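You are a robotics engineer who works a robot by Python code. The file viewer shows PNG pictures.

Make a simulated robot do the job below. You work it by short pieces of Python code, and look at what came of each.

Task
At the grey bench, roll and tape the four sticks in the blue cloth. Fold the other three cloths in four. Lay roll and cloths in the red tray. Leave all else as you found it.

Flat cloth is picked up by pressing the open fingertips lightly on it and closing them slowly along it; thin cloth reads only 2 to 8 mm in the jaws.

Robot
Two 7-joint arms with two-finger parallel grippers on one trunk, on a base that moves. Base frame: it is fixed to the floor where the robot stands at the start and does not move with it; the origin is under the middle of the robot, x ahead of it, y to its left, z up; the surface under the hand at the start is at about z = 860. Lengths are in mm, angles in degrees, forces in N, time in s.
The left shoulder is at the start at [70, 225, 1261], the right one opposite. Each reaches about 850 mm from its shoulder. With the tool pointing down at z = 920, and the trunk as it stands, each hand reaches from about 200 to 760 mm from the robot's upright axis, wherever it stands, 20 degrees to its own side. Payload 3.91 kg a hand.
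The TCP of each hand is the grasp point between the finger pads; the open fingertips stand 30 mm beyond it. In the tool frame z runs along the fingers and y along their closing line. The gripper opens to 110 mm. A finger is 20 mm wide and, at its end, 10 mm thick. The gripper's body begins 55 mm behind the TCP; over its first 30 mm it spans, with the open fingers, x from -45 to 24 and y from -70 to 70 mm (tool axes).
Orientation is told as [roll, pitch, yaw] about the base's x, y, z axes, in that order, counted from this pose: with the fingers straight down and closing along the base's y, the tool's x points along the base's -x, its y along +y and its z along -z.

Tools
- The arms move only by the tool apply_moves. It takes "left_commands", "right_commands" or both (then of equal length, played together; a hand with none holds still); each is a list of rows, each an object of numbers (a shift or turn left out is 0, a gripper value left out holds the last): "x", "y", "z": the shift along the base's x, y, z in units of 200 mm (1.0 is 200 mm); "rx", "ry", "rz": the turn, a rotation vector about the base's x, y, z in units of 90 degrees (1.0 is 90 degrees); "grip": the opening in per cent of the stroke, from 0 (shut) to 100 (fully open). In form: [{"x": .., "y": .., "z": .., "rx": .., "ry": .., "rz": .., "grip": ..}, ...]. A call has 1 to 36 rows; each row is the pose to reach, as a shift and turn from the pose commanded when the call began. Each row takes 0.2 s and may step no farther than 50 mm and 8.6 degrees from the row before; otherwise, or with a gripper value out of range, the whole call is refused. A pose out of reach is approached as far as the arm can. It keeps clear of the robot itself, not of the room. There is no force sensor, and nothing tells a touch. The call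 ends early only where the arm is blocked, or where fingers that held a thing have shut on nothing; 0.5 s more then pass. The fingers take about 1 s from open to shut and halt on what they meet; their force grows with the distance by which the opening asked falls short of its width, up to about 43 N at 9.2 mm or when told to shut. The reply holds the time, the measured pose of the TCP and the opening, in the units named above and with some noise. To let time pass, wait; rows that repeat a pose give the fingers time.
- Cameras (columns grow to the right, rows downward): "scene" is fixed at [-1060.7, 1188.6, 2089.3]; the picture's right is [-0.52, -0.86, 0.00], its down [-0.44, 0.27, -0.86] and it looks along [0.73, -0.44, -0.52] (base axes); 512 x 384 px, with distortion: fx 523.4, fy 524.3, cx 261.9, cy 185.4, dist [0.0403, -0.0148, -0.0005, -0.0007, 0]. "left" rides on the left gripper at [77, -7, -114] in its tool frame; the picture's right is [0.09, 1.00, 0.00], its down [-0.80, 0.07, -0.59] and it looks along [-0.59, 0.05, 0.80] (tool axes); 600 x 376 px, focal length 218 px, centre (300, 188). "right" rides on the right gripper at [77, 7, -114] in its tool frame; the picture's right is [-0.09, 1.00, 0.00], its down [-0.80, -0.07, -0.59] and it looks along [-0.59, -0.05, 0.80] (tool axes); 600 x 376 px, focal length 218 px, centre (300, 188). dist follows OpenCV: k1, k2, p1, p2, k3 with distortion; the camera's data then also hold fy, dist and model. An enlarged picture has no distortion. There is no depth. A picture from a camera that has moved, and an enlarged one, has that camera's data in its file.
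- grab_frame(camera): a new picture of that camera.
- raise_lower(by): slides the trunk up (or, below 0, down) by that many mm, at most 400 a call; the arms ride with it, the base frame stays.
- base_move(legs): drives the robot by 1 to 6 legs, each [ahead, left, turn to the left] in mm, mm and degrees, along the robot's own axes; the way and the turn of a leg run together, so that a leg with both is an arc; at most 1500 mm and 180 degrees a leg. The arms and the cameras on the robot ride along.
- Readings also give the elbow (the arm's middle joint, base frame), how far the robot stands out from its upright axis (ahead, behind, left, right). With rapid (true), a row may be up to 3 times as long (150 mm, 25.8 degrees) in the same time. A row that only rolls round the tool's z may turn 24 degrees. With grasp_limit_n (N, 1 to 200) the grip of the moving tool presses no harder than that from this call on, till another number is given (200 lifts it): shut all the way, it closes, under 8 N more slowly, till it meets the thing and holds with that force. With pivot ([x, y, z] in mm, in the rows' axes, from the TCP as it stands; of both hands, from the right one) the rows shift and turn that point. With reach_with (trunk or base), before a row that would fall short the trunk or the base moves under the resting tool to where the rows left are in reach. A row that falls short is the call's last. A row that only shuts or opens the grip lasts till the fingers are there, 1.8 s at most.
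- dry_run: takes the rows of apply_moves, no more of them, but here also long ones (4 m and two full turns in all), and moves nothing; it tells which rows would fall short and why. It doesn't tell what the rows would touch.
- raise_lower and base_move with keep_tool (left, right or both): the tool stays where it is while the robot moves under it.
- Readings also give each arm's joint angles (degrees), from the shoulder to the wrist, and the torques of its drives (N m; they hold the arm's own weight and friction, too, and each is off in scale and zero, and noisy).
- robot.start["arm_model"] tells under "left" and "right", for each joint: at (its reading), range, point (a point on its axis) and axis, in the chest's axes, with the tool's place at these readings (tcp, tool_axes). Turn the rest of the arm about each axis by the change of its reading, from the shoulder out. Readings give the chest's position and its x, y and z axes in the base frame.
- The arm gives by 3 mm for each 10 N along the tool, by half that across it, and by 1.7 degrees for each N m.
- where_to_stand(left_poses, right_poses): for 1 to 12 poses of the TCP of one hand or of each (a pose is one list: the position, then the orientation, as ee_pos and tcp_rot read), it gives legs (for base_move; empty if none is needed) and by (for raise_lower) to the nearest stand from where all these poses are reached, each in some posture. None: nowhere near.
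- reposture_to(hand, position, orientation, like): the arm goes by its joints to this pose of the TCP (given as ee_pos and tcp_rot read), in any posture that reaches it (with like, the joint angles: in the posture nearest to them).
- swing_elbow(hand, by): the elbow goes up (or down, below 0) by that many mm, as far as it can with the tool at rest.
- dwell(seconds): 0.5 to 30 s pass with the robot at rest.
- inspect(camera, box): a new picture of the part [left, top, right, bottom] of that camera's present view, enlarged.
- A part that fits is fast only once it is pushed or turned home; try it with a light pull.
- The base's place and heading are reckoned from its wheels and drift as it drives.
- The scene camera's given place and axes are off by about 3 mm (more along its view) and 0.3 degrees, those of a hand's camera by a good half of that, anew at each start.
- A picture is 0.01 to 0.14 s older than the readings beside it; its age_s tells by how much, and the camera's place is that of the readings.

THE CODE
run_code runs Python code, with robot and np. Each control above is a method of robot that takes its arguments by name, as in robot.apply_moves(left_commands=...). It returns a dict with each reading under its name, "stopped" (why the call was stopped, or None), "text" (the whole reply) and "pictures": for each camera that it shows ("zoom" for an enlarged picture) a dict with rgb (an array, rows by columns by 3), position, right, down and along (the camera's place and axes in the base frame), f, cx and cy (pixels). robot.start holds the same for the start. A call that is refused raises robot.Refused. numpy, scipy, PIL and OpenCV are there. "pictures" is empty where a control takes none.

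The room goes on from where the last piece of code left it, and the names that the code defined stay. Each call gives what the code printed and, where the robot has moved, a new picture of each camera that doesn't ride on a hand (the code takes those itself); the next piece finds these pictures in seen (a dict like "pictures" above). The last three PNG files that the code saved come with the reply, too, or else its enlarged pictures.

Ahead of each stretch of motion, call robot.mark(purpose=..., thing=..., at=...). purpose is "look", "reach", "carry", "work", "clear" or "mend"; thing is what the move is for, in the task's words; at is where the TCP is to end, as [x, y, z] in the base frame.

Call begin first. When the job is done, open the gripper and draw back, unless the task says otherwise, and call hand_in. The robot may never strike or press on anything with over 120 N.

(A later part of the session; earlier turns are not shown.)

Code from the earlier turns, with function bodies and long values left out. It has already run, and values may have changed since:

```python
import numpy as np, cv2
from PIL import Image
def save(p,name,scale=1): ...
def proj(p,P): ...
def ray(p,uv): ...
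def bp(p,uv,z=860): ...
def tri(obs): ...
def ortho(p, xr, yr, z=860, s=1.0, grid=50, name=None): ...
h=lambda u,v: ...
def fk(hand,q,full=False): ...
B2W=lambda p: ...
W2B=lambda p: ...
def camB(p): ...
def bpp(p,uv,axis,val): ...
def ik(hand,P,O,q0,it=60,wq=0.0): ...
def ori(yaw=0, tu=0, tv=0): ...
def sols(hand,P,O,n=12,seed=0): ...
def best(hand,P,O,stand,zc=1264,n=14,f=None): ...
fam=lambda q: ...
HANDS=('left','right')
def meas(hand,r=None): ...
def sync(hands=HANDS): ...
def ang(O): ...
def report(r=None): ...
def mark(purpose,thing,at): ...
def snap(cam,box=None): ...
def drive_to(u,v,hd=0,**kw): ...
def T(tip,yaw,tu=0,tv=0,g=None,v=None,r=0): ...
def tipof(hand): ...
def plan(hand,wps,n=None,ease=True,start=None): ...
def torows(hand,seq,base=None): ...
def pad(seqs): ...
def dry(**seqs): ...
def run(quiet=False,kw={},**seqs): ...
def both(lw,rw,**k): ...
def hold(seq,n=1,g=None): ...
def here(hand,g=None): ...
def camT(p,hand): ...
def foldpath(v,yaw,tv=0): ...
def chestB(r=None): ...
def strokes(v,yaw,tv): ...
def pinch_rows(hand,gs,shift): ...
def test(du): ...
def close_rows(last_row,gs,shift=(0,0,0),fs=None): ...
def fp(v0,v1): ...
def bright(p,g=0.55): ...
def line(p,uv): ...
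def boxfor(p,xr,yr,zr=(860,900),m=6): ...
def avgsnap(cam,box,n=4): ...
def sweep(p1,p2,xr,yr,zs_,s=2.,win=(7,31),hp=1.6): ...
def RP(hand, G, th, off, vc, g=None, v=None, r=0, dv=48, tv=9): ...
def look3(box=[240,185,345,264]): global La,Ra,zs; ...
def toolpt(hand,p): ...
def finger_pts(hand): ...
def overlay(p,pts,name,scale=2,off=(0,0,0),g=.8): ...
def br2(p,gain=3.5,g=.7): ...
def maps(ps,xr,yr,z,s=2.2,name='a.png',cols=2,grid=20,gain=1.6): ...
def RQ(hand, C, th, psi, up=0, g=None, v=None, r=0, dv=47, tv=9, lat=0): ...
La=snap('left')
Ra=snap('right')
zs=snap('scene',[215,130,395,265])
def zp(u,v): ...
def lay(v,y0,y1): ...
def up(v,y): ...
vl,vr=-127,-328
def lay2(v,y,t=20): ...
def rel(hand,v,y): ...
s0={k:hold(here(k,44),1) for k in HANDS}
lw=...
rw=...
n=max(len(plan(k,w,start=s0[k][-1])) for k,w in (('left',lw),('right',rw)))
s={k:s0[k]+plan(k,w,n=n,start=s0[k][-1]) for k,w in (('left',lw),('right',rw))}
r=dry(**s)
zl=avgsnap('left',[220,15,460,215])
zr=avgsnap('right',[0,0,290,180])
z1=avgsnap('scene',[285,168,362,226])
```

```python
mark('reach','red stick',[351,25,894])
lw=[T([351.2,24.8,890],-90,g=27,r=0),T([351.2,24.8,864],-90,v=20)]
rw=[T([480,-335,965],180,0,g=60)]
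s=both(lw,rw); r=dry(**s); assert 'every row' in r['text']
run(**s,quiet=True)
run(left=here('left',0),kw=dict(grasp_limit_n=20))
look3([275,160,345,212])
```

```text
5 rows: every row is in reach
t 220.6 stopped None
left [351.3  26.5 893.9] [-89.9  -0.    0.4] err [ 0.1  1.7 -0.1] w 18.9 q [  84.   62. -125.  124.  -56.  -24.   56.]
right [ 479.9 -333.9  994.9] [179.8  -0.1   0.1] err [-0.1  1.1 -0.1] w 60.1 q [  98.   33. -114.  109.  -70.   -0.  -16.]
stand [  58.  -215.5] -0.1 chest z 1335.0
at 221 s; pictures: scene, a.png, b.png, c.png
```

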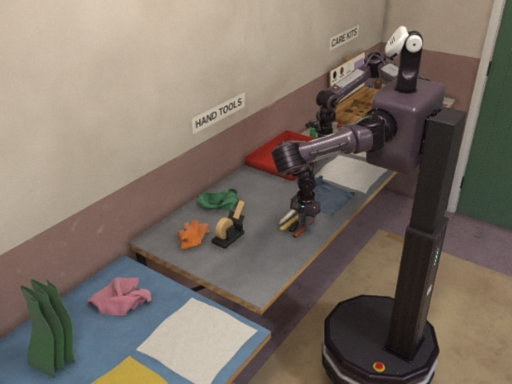

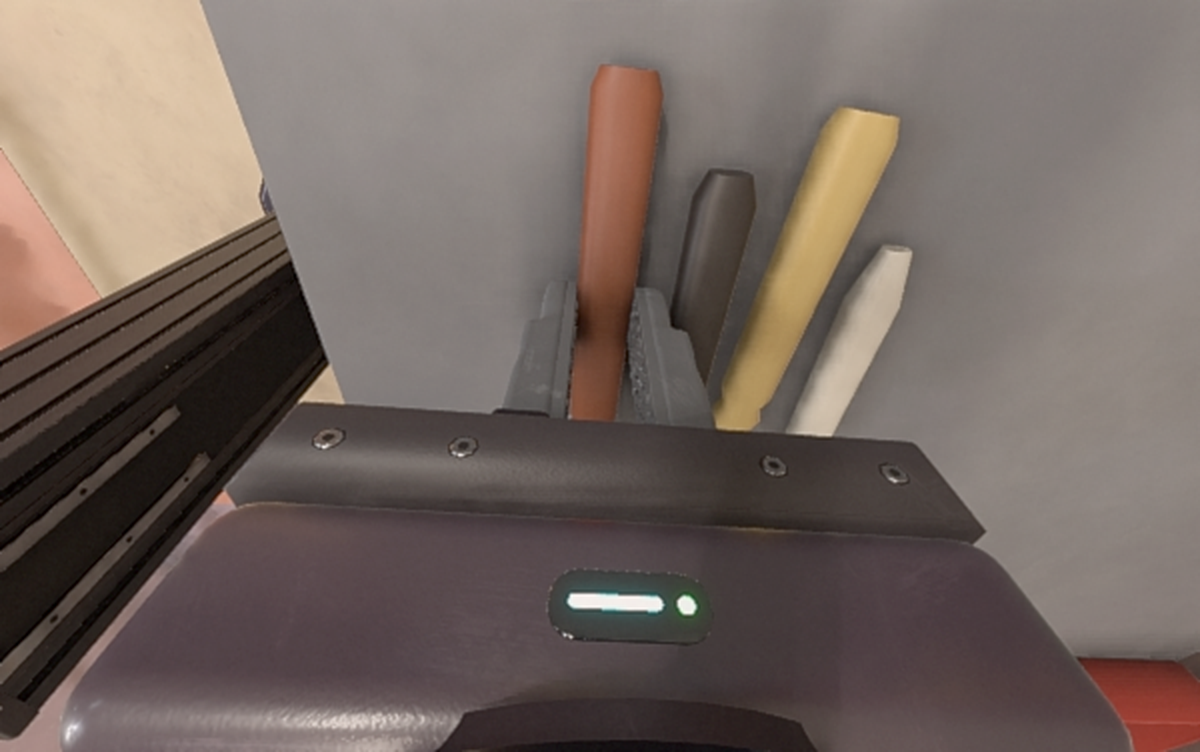

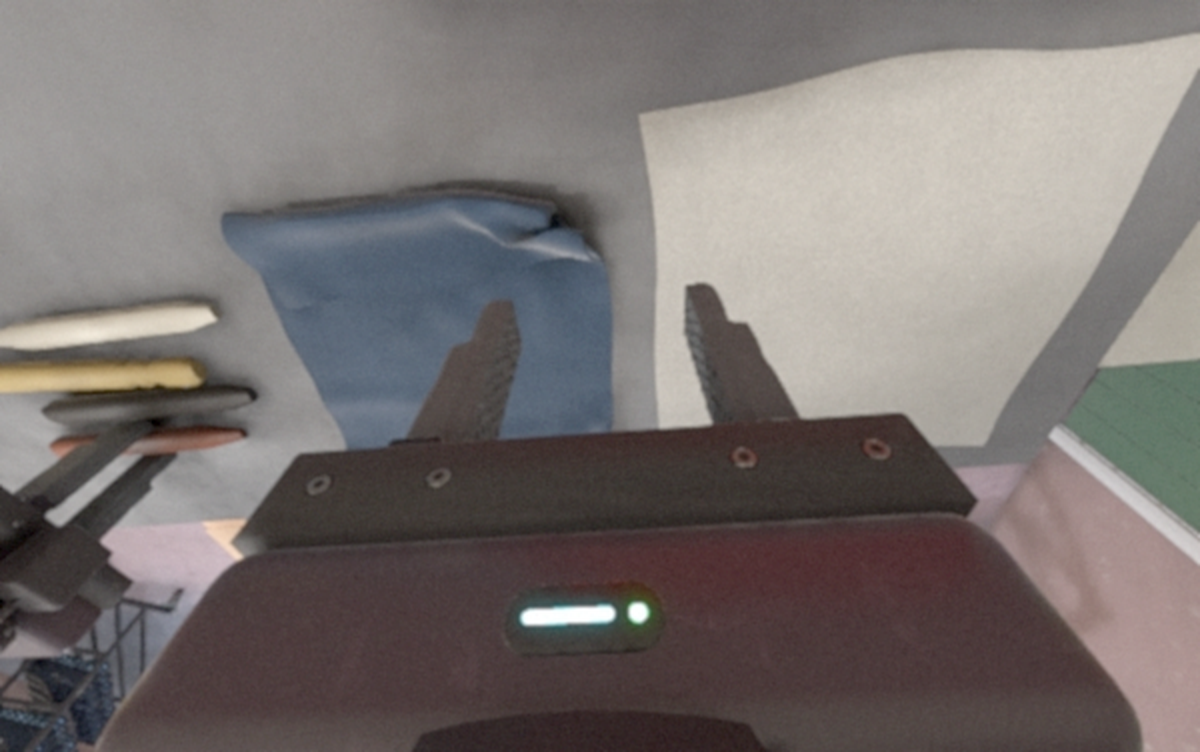

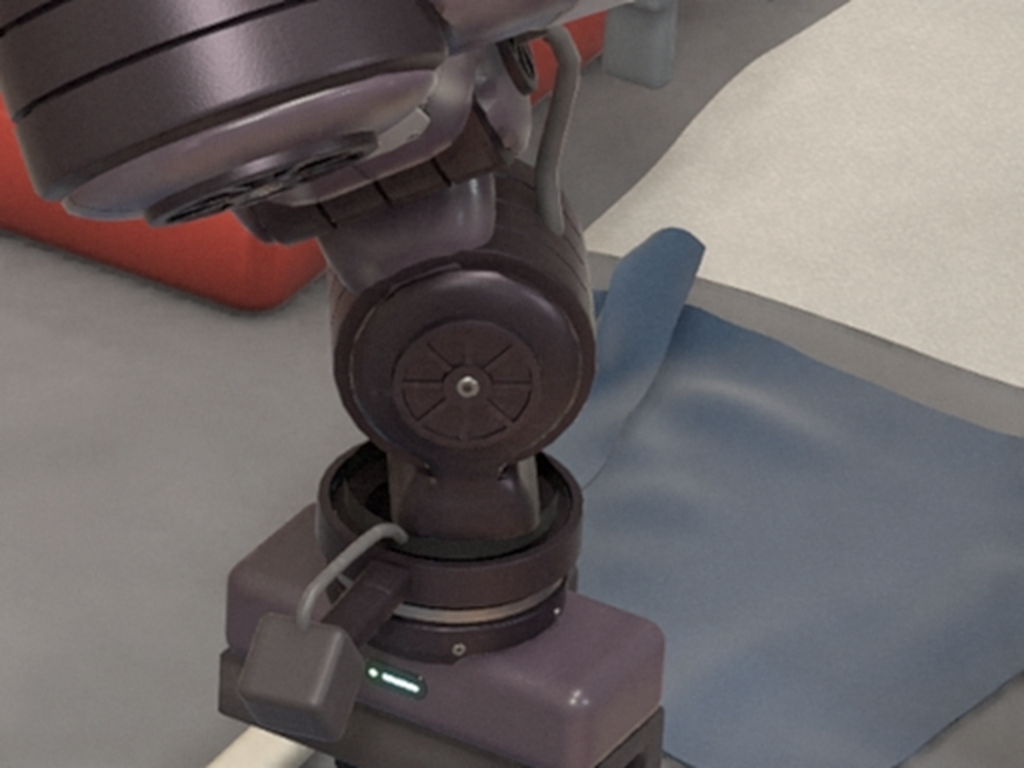

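```python
zr=avgsnap('right',[200,70,330,160],6); Image.fromarray(bright(zr,.6)).resize((1200,752),Image.LANCZOS).save('a.png')
zr2=avgsnap('right',[95,70,330,200],6); maps([zr2],(400,540),(-360,-100),866,s=4.5,name='b.png',cols=1,grid=10,gain=1.3)
for z in (870,880,890,900,910): print(z,bp(zs,h(704,246),z),bp(zs,h(668,228),z),bp(zs,h(620,268),z))
```

```text
870 [ 486.8 -374.3  870. ] [ 501.8 -377.8  870. ] [ 501.7 -346.9  870. ]
880 [ 478.8 -358.8  880. ] [ 493.7 -362.2  880. ] [ 493.7 -331.6  880. ]
890 [ 470.8 -343.2  890. ] [ 485.6 -346.7  890. ] [ 485.6 -316.3  890. ]
900 [ 462.9 -327.7  900. ] [ 477.5 -331.1  900. ] [ 477.5 -301.   900. ]
910 [ 454.9 -312.2  910. ] [ 469.4 -315.6  910. ] [ 469.4 -285.7  910. ]
at 221 s; pictures: a.png, b.png
```

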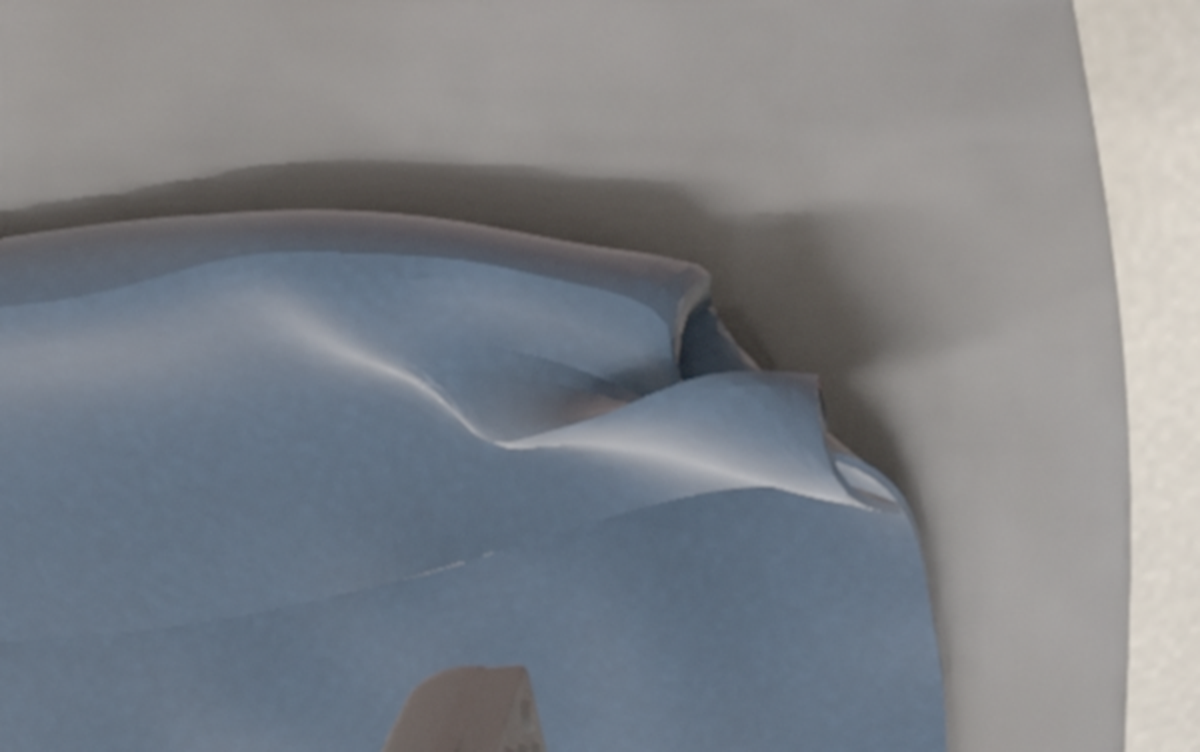

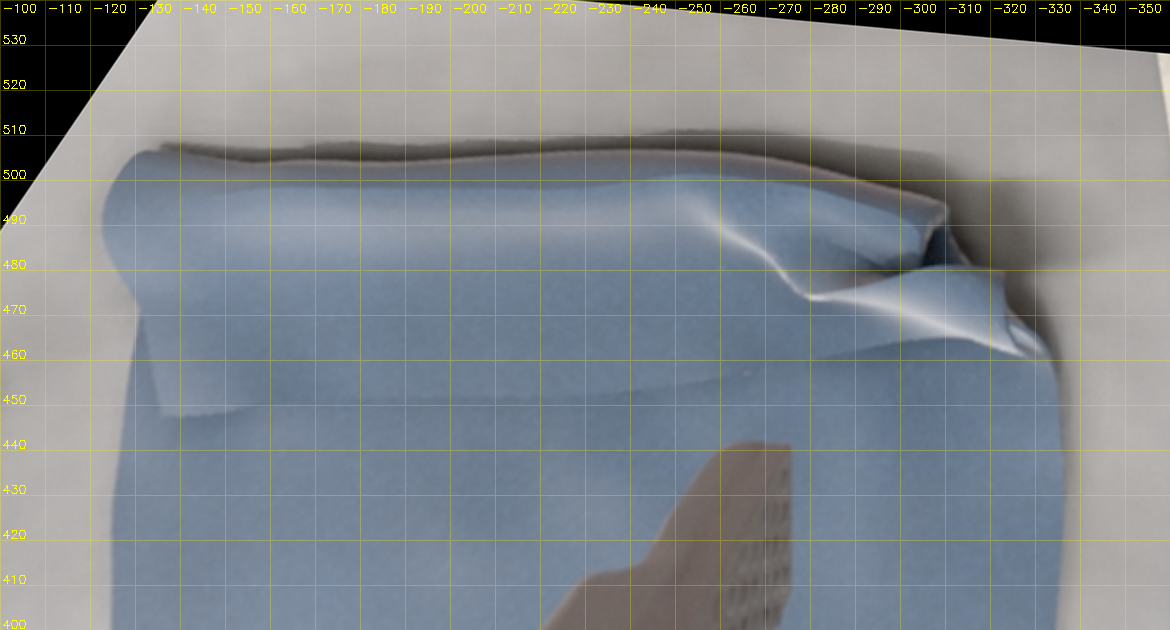

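```python
print(tri([(zs,h(704,246)),(zr,h(868,508))]))
print(tri([(zs,h(668,228)),(zr,h(815,377))]))
print(tri([(zs,h(620,268)),(zr,h(700,376))]))
print(tri([(zs,h(655,370)),(zr,h(640,515))]))
```

```text
(array([ 468.8, -331.7,  895.1]), [array([-5.9,  1.7]), array([ 9.6, 11.7])])
(array([ 483.5, -328.8,  897.7]), [array([-10.7,   2.1]), array([18. , 23.1])])
(array([ 486.3, -312.5,  891.1]), [array([-4.3,  0.8]), array([6.9, 8.7])])
(array([ 462.8, -297.9,  869.7]), [array([-2.2,  0.5]), array([2.9, 3.5])])
at 221 s; pictures: none, as the robot has not moved
```

```python
mark('mend','blue cloth',[474,-320,907])
s=dict(right=plan('right',[T([476,-322,915],100,g=44,r=10),T([475,-320,877],99,v=24)]))
r=dry(**s); assert 'every row' in r['text']
run(**s,quiet=True)
run(right=here('right',0),kw=dict(grasp_limit_n=15))
s=dict(right=plan('right',[T([487,-322,912],97,-5,r=15,v=22),T([520,-326,916],94,-12,r=15,v=22),T([552,-329,880],90,-18,v=22)]))
r=dry(**s); assert 'every row' in r['text']
run(**s); look3([270,160,340,212])
```

```text
13 rows: every row is in reach
t 227.5 stopped None
left [351.4  26.6 894.2] [-90.    0.1   0.5] err [0.2 1.8 0.2] w 18.8 q [  84.   62. -125.  124.  -56.  -24.   56.]
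right [ 475.3 -318.8  907.5] [99.2  0.3  0.2] err [0.3 1.2 0.5] w 2.9 q [  81.   29. -109.   98.  -68.  -11.   59.]
stand [  58.  -215.5] -0.1 chest z 1334.6
6 rows: every row is in reach
t 229.1 stopped None
left [351.4  26.6 894.2] [-89.9  -0.    0.5] err [0.2 1.8 0.2] w 18.8 q [  84.   62. -125.  124.  -56.  -24.   56.]
right [ 542.1 -327.5  908. ] [ 90.1 -17.8   0.1] err [-0.7  1.5 -0.5] w 2.9 q [  80.   32. -111.   98.  -57.  -28.   62.]
stand [  58.  -215.5] -0.1 chest z 1335.1
at 229 s; pictures: scene, a.png, b.png, c.png
```

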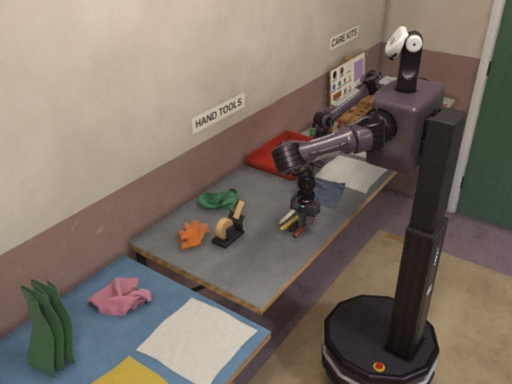

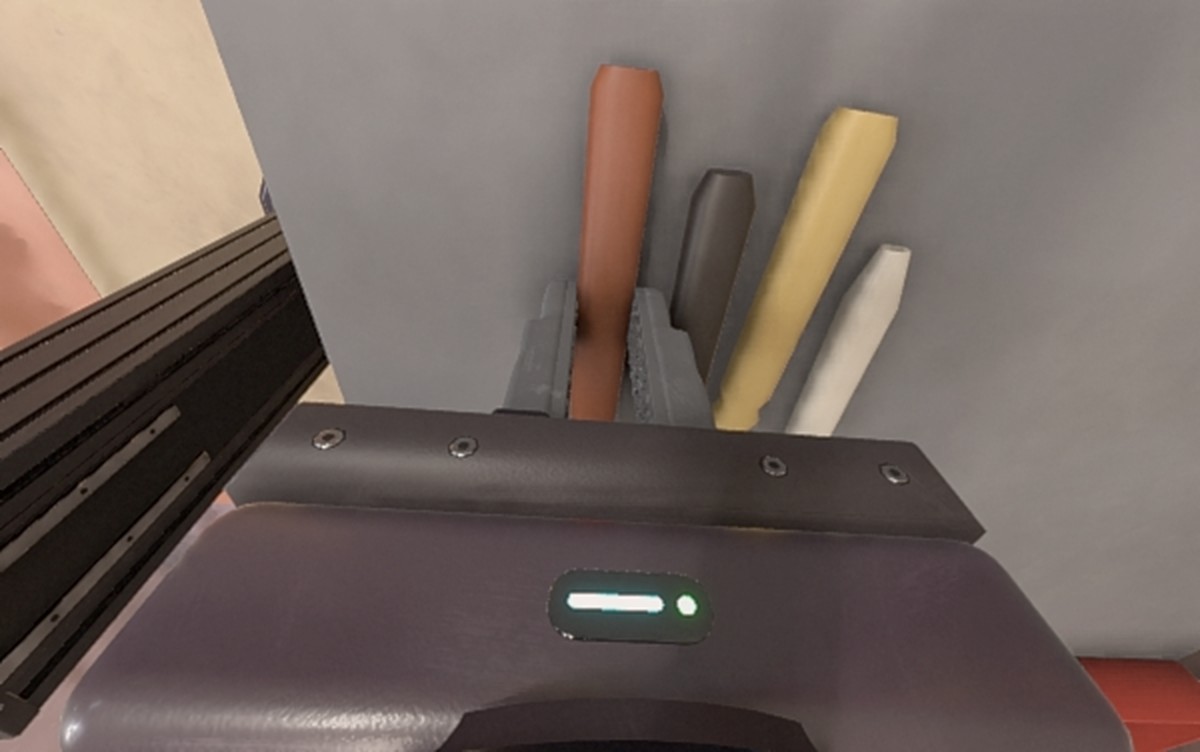

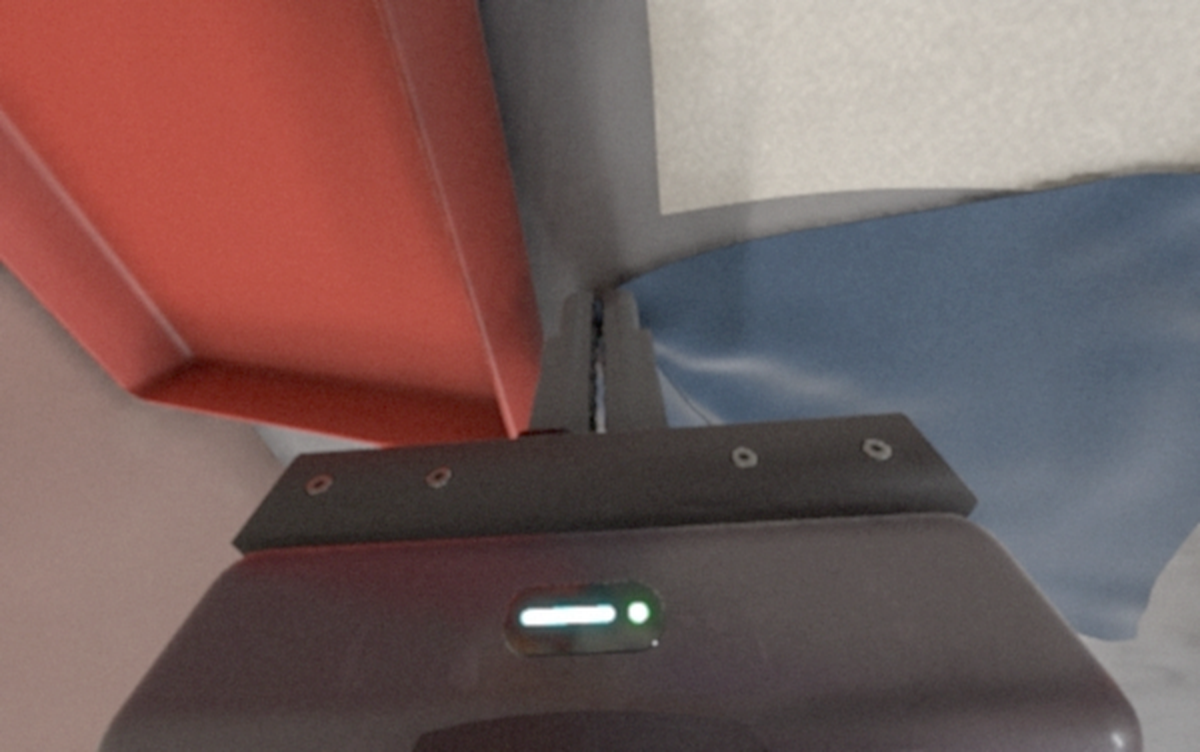

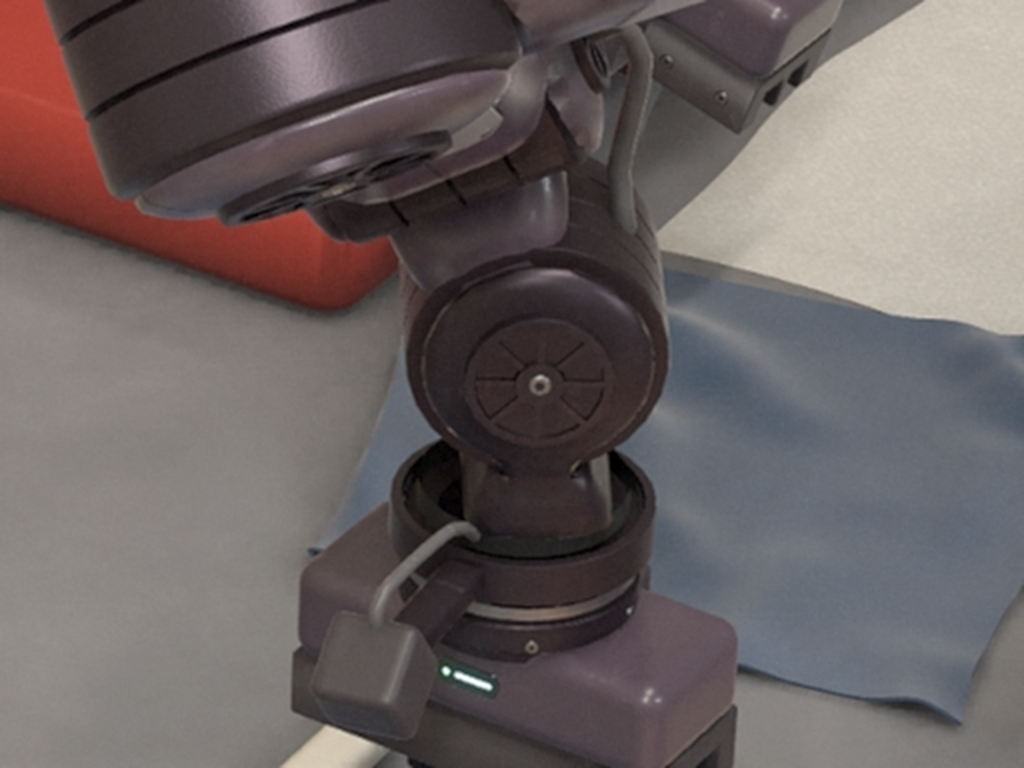

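```python
z1=avgsnap('scene',[275,160,365,228]); zr=avgsnap('right',[290,60,600,340])
maps([zr,z1],(250,600),(-400,-70),862,s=2.2,name='a.png',gain=1.3)
```

```text
at 229 s; pictures: a.png
```

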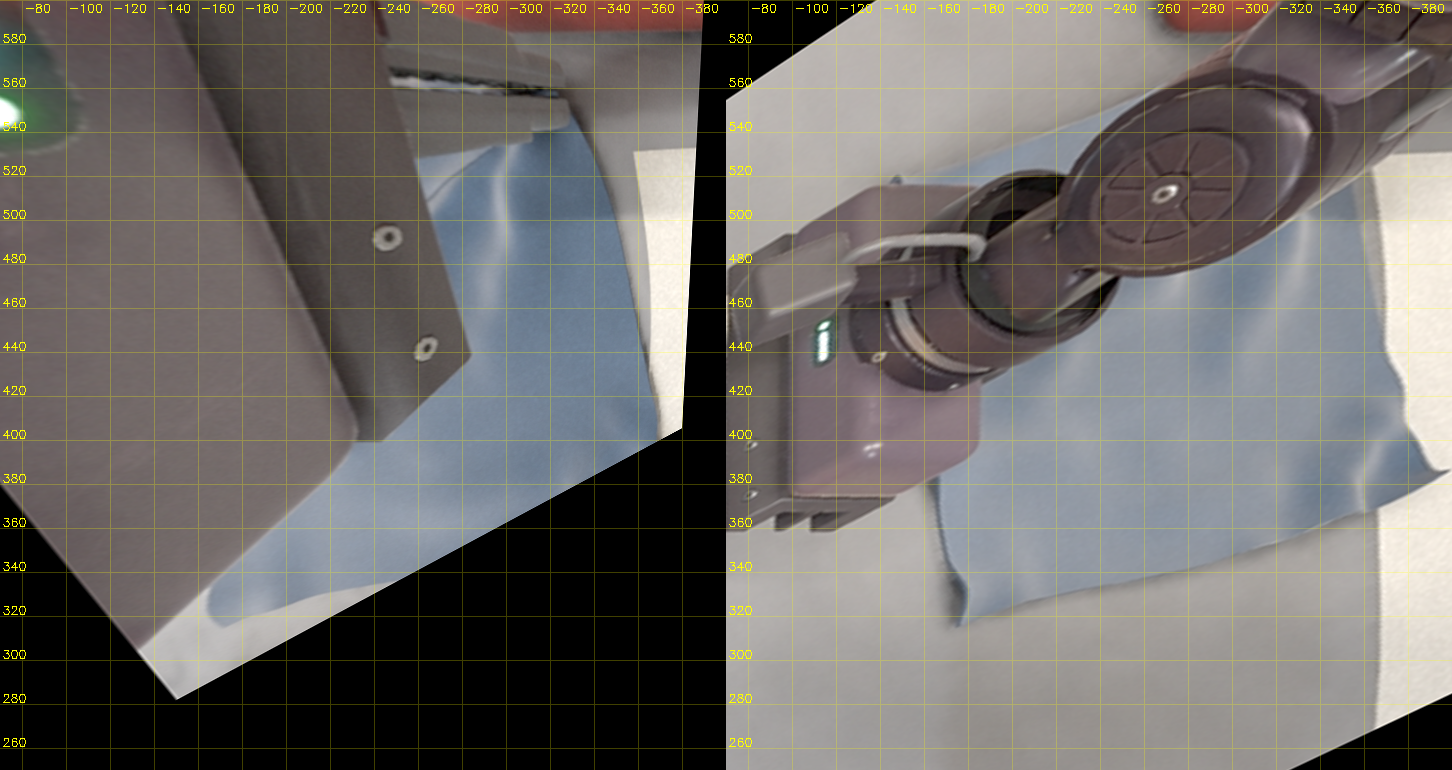

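```python
mark('mend','blue cloth',[335,-213,965])
s0={'left':hold(here('left',27),1),'right':hold(here('right',34),1)}
lw=[T([351,25,925],-90,g=27,r=20),T([345,-90,950],-125,g=55,r=40),T([335,-213,935],-167,g=75)]
rw=[T([545,-329,935],92,-12,g=40,r=20),T([470,-350,965],135,-4,g=60,r=40),T([378,-352,950],190,g=75)]
def after(s0,lw,rw,**k):
    n=max(len(plan(h_,w,start=s0[h_][-1],**k)) for h_,w in (('left',lw),('right',rw)))
    return {h_:s0[h_]+plan(h_,w,n=n,start=s0[h_][-1],**k) for h_,w in (('left',lw),('right',rw))}
s=after(s0,lw,rw); r=dry(**s); assert 'every row' in r['text']
run(**s); look3([275,160,365,228])
maps([La,Ra],(260,560),(-420,-100),862,s=2.2,name='a.png',gain=1.3)
```

```text
17 rows: every row is in reach
t 234.3 stopped None
left [ 335.  -211.7  964.8] [-167.     0.1    0.1] err [ 0.   1.3 -0.2] w 73.3 q [  90.    9. -112.  119.  -70.  -10.   31.]
right [ 377.6 -351.3  980.3] [-169.8   -0.1   -0.2] err [-0.4  0.7  0.3] w 73.8 q [  95.   40. -116.  128.  -69.  -11.  -15.]
stand [  58.  -215.5] -0.1 chest z 1334.6
at 234 s; pictures: scene, b.png, c.png, a.png
```

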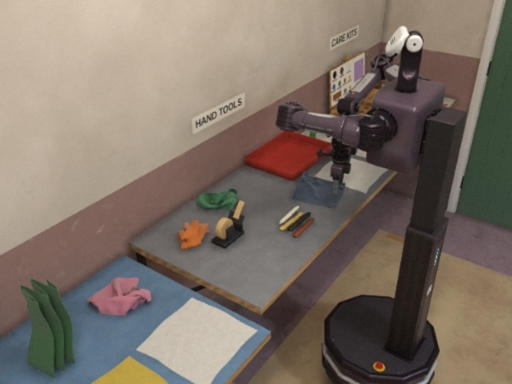

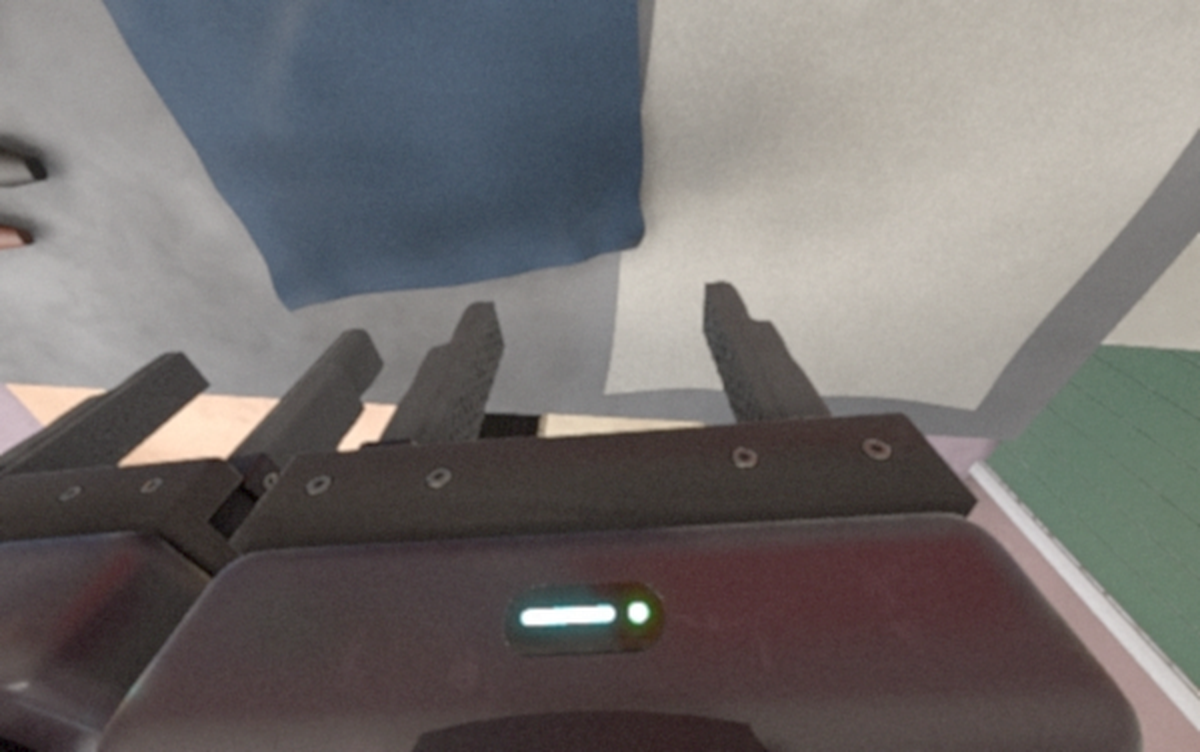

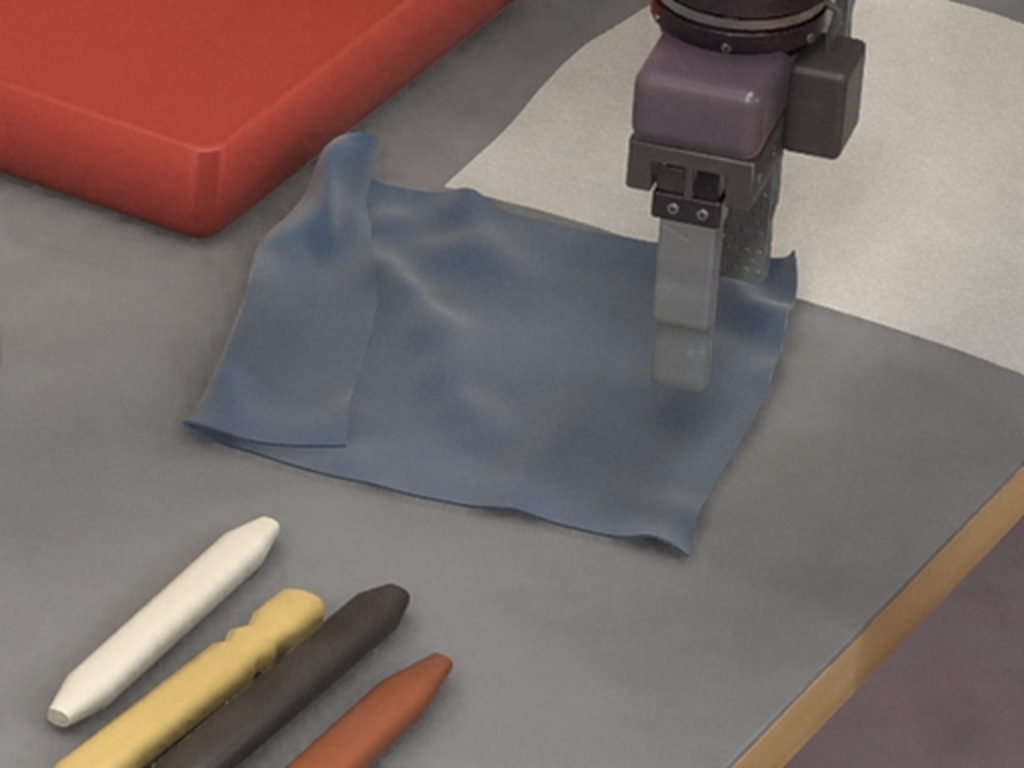

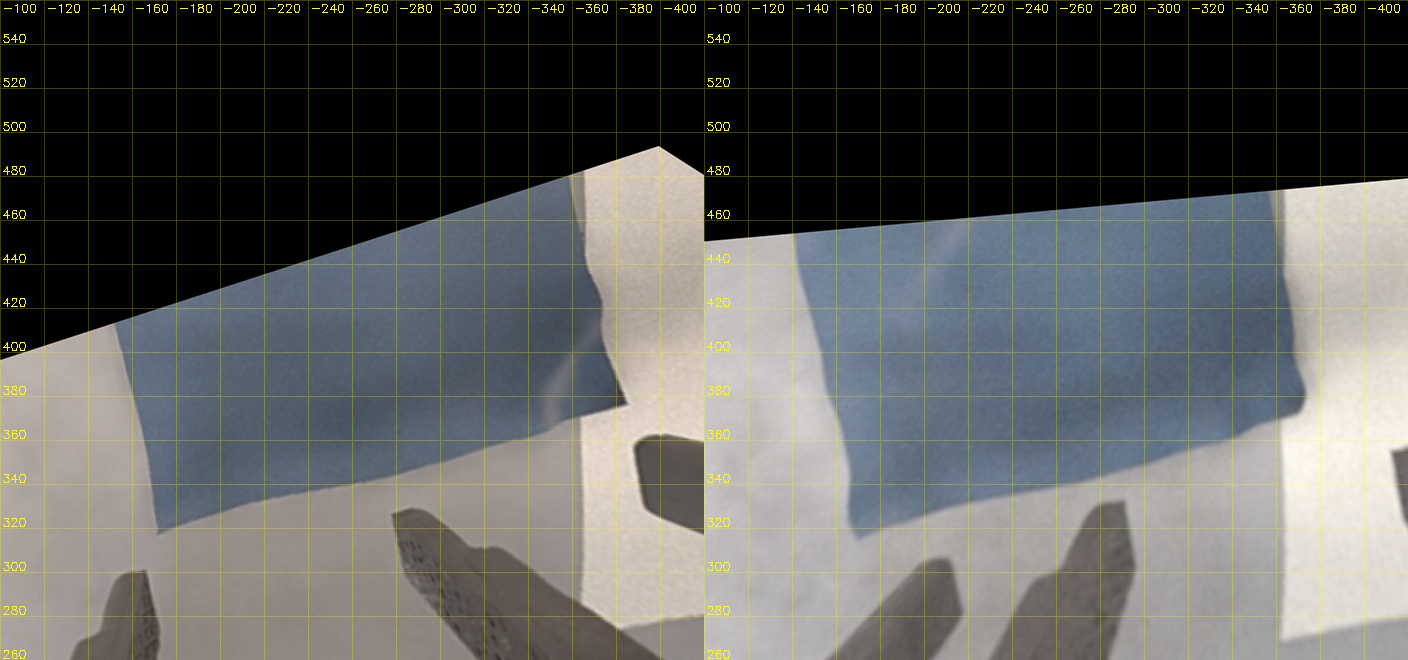

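```python
e=np.array([-np.sin(np.radians(13.5)),np.cos(np.radians(13.5)),0])   # along the hem, to the left
PL=np.array([338.5,-207.5,858.8]); PR=np.array([367.5,-327.5,858.8])
s=both([T(PL+[0,0,22],-166.5,g=65),T(PL,-166.5,v=12)],[T(PR+[0,0,22],193.5,g=65),T(PR,193.5,v=12)])
gs=[58,51,43,35,27,20,13,0]
s['left']+=close_rows(s['left'][-1],gs,-2*e); s['right']+=close_rows(s['right'][-1],gs,2*e)
r=dry(**s)
```

```text
14 rows: every row is in reach
at 234 s; pictures: scene
```

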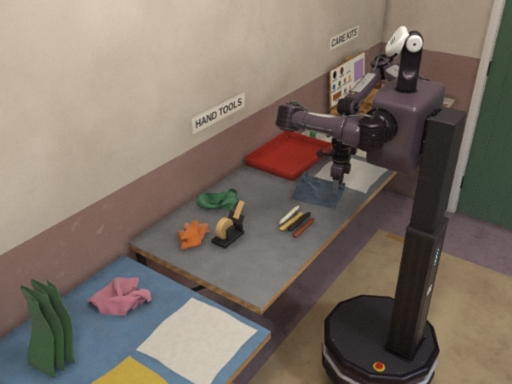

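```python
run(**s,kw=dict(grasp_limit_n=15)); look3([275,160,365,228])
```

```text
t 241.5 stopped None
left [ 337.8 -208.   891.3] [-166.5   -0.1    0.3] err [-1.2  1.4  2.5] w 2.5 q [  82.    8. -120.  110.  -62.  -18.   23.]
right [ 366.7 -324.1  891.5] [-166.4   -0.2    0. ] err [-0.4  1.5  2.7] w 2.7 q [  83.   30. -122.  117.  -60.  -21.  -21.]
stand [  58.  -215.5] -0.1 chest z 1335.3
at 242 s; pictures: scene, a.png, b.png, c.png
```

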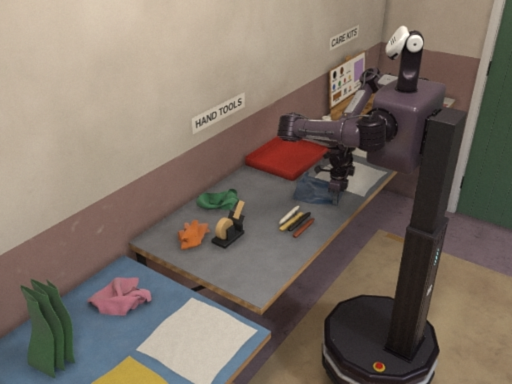

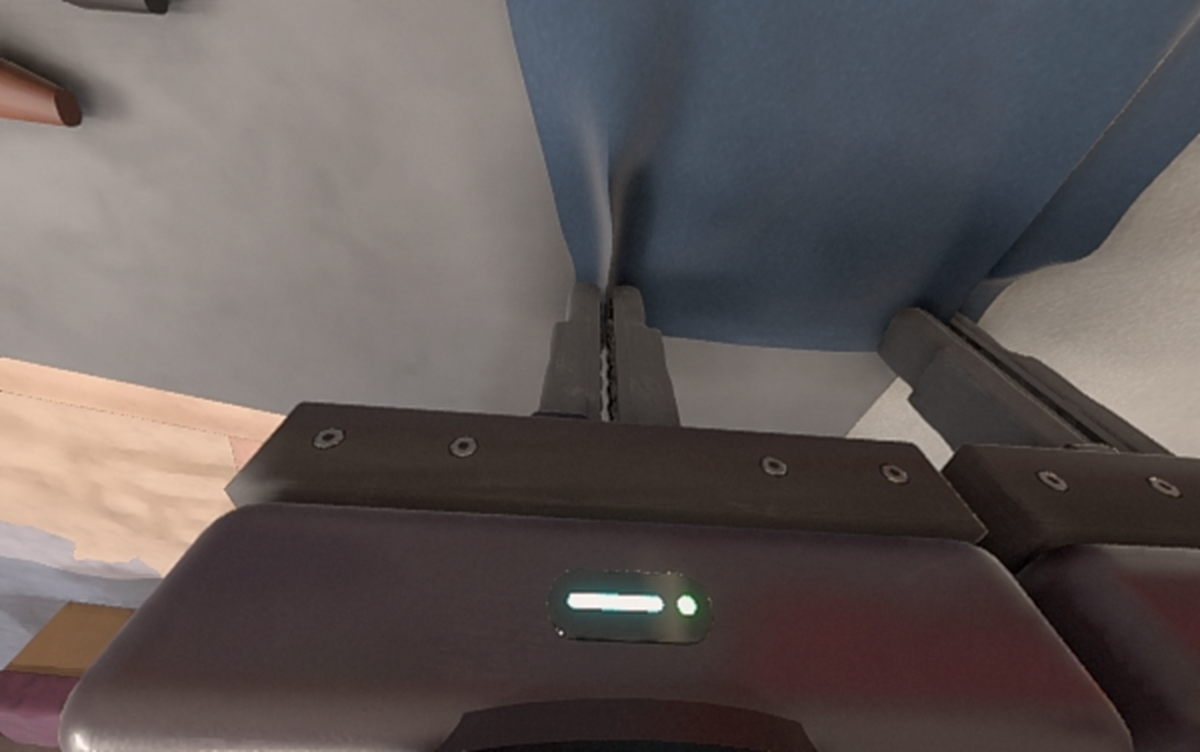

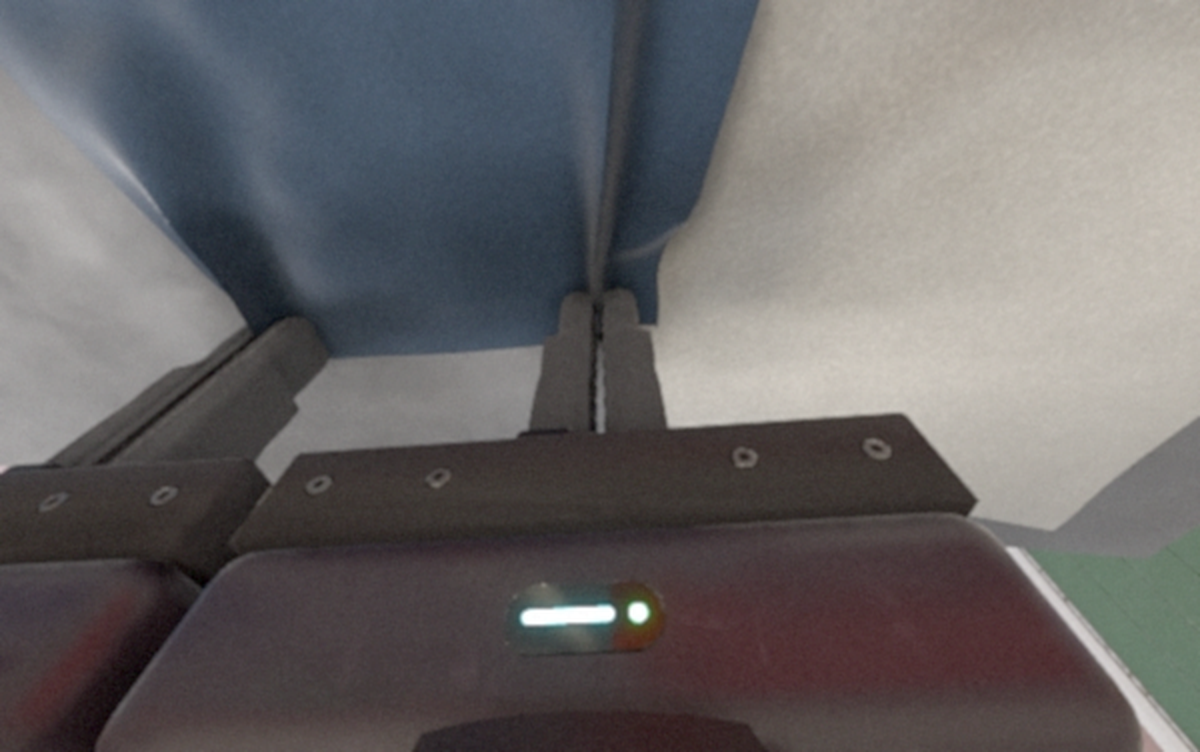

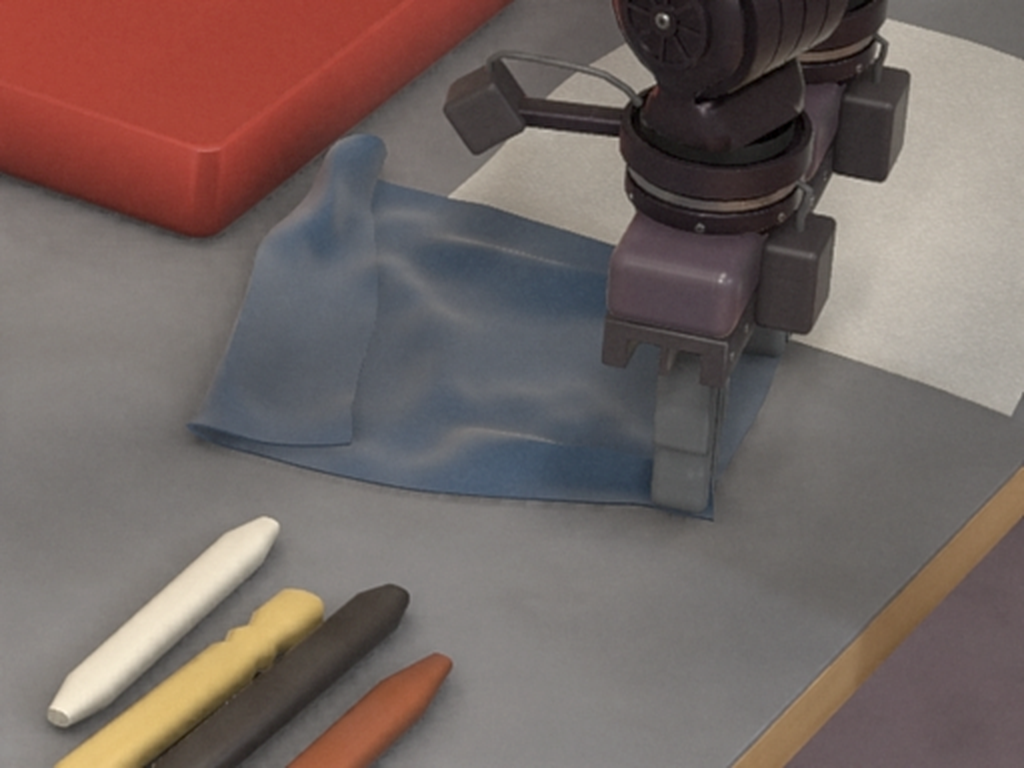

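```python
pl,pr=tipof('left'),tipof('right')
s=both([T(pl+[6,12,45],-168,v=20)],[T(pr+[2,12,45],192,v=20)])
r=dry(**s); assert 'every row' in r['text']
run(**s); look3([285,140,385,215])
```

```text
4 rows: every row is in reach
t 242.7 stopped None
left [ 344.  -195.6  933.9] [-167.7    0.1    0.3] err [-1.   1.9  0.1] w 2.5 q [  88.   12. -117.  116.  -66.  -14.   25.]
right [ 368.2 -311.3  934.8] [-167.6   -0.1   -0.2] err [-0.8  2.3  1. ] w 2.5 q [  88.   30. -117.  122.  -66.  -17.  -14.]
stand [  58.  -215.5] -0.1 chest z 1335.2
at 243 s; pictures: scene, a.png, b.png, c.png
```

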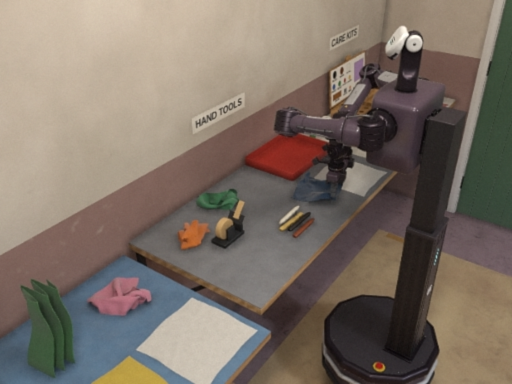

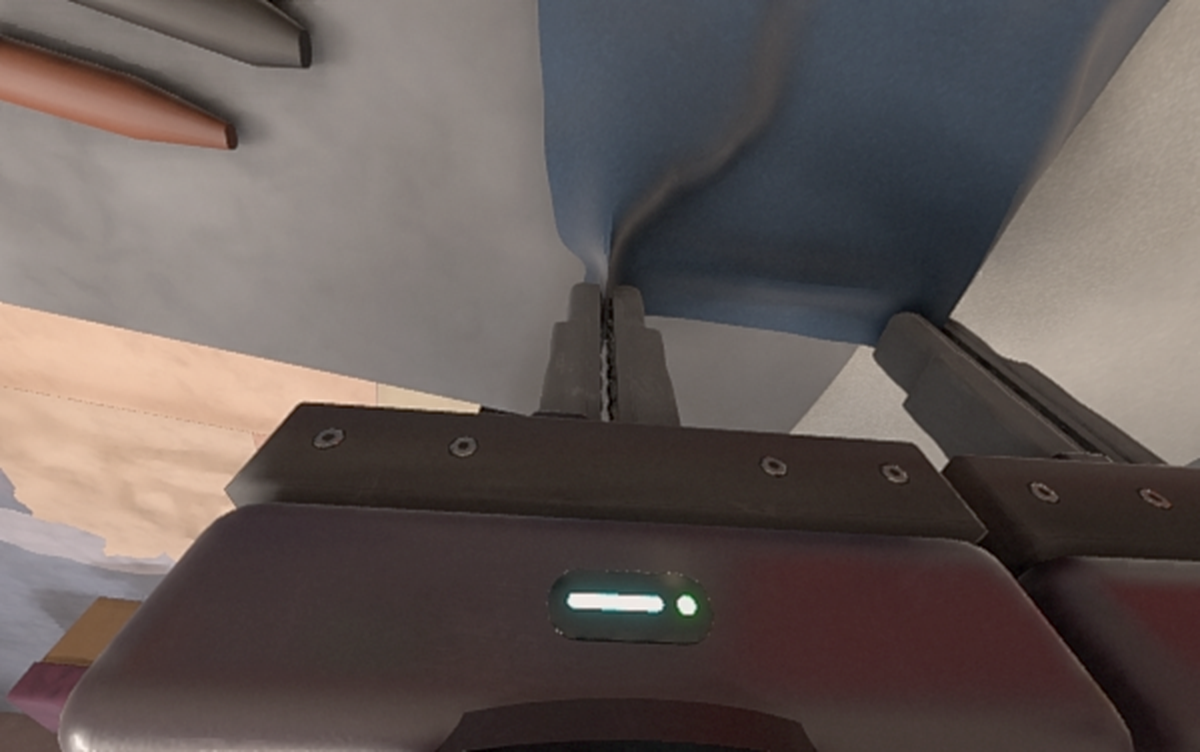

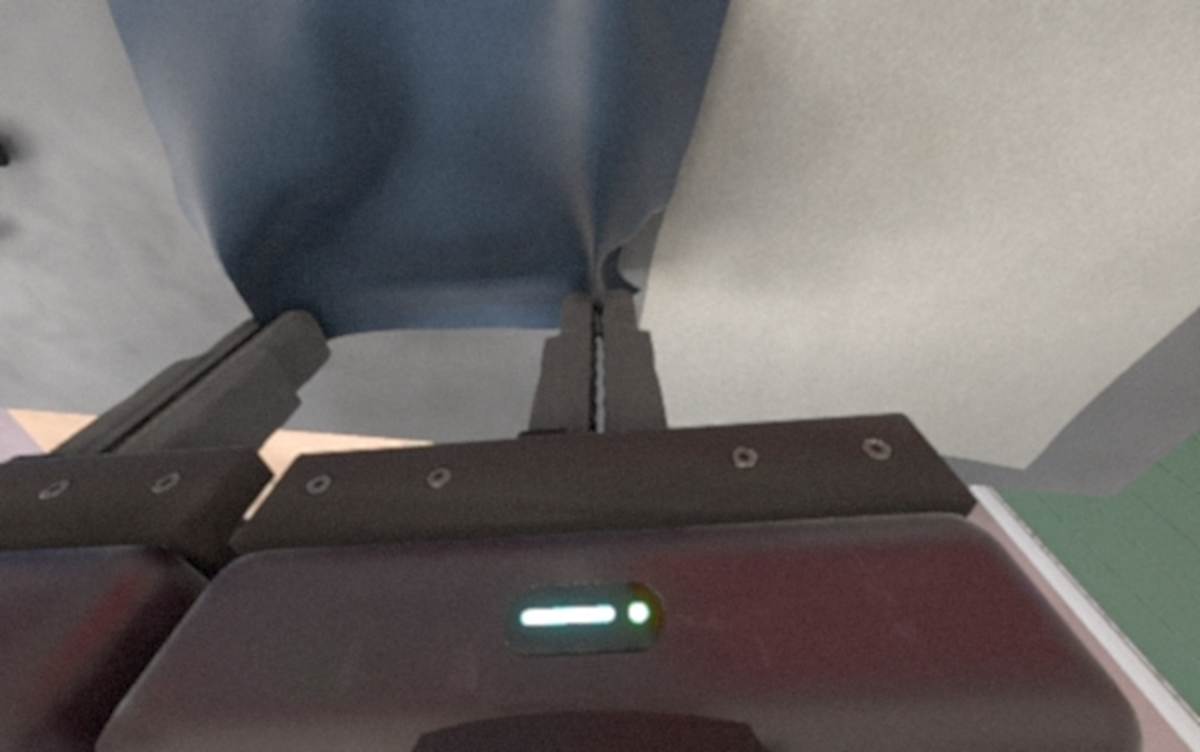

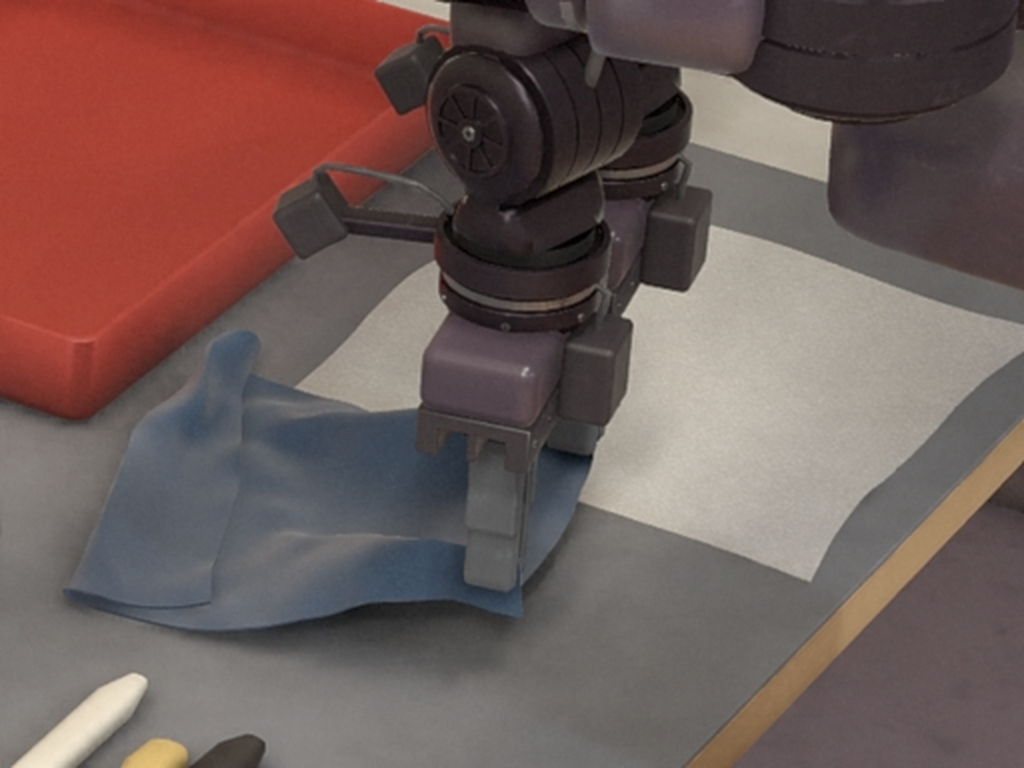

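```python
vl,vr=-144,-264
mark('mend','blue cloth',[555,vl,1185])
s=both([T([400,-175,1020],-173,r=50),T([480,-152,1135],-178,r=40),T([555,vl,1155],-180)],[T([412,-294,1020],187,r=50),T([483,-272,1135],182,r=40),T([555,vr,1155],180)])
r=dry(**s); assert 'every row' in r['text']
run(**s); look3([250,115,360,198])
```

```text
9 rows: every row is in reach
t 245.7 stopped None
left [ 555.1 -142.8 1184.4] [180.    0.1   0.1] err [ 0.1  1.2 -0.6] w 2.5 q [ 126.   17. -118.   93.  -72.   33.  -18.]
right [ 555.1 -262.7 1184.5] [-179.7    0.1    0.1] err [ 0.1  1.3 -0.5] w 2.5 q [ 126.   13. -118.   91.  -71.   35.  -16.]
stand [  58.  -215.5] -0.1 chest z 1335.5
at 248 s; pictures: scene, a.png, b.png, c.png
```

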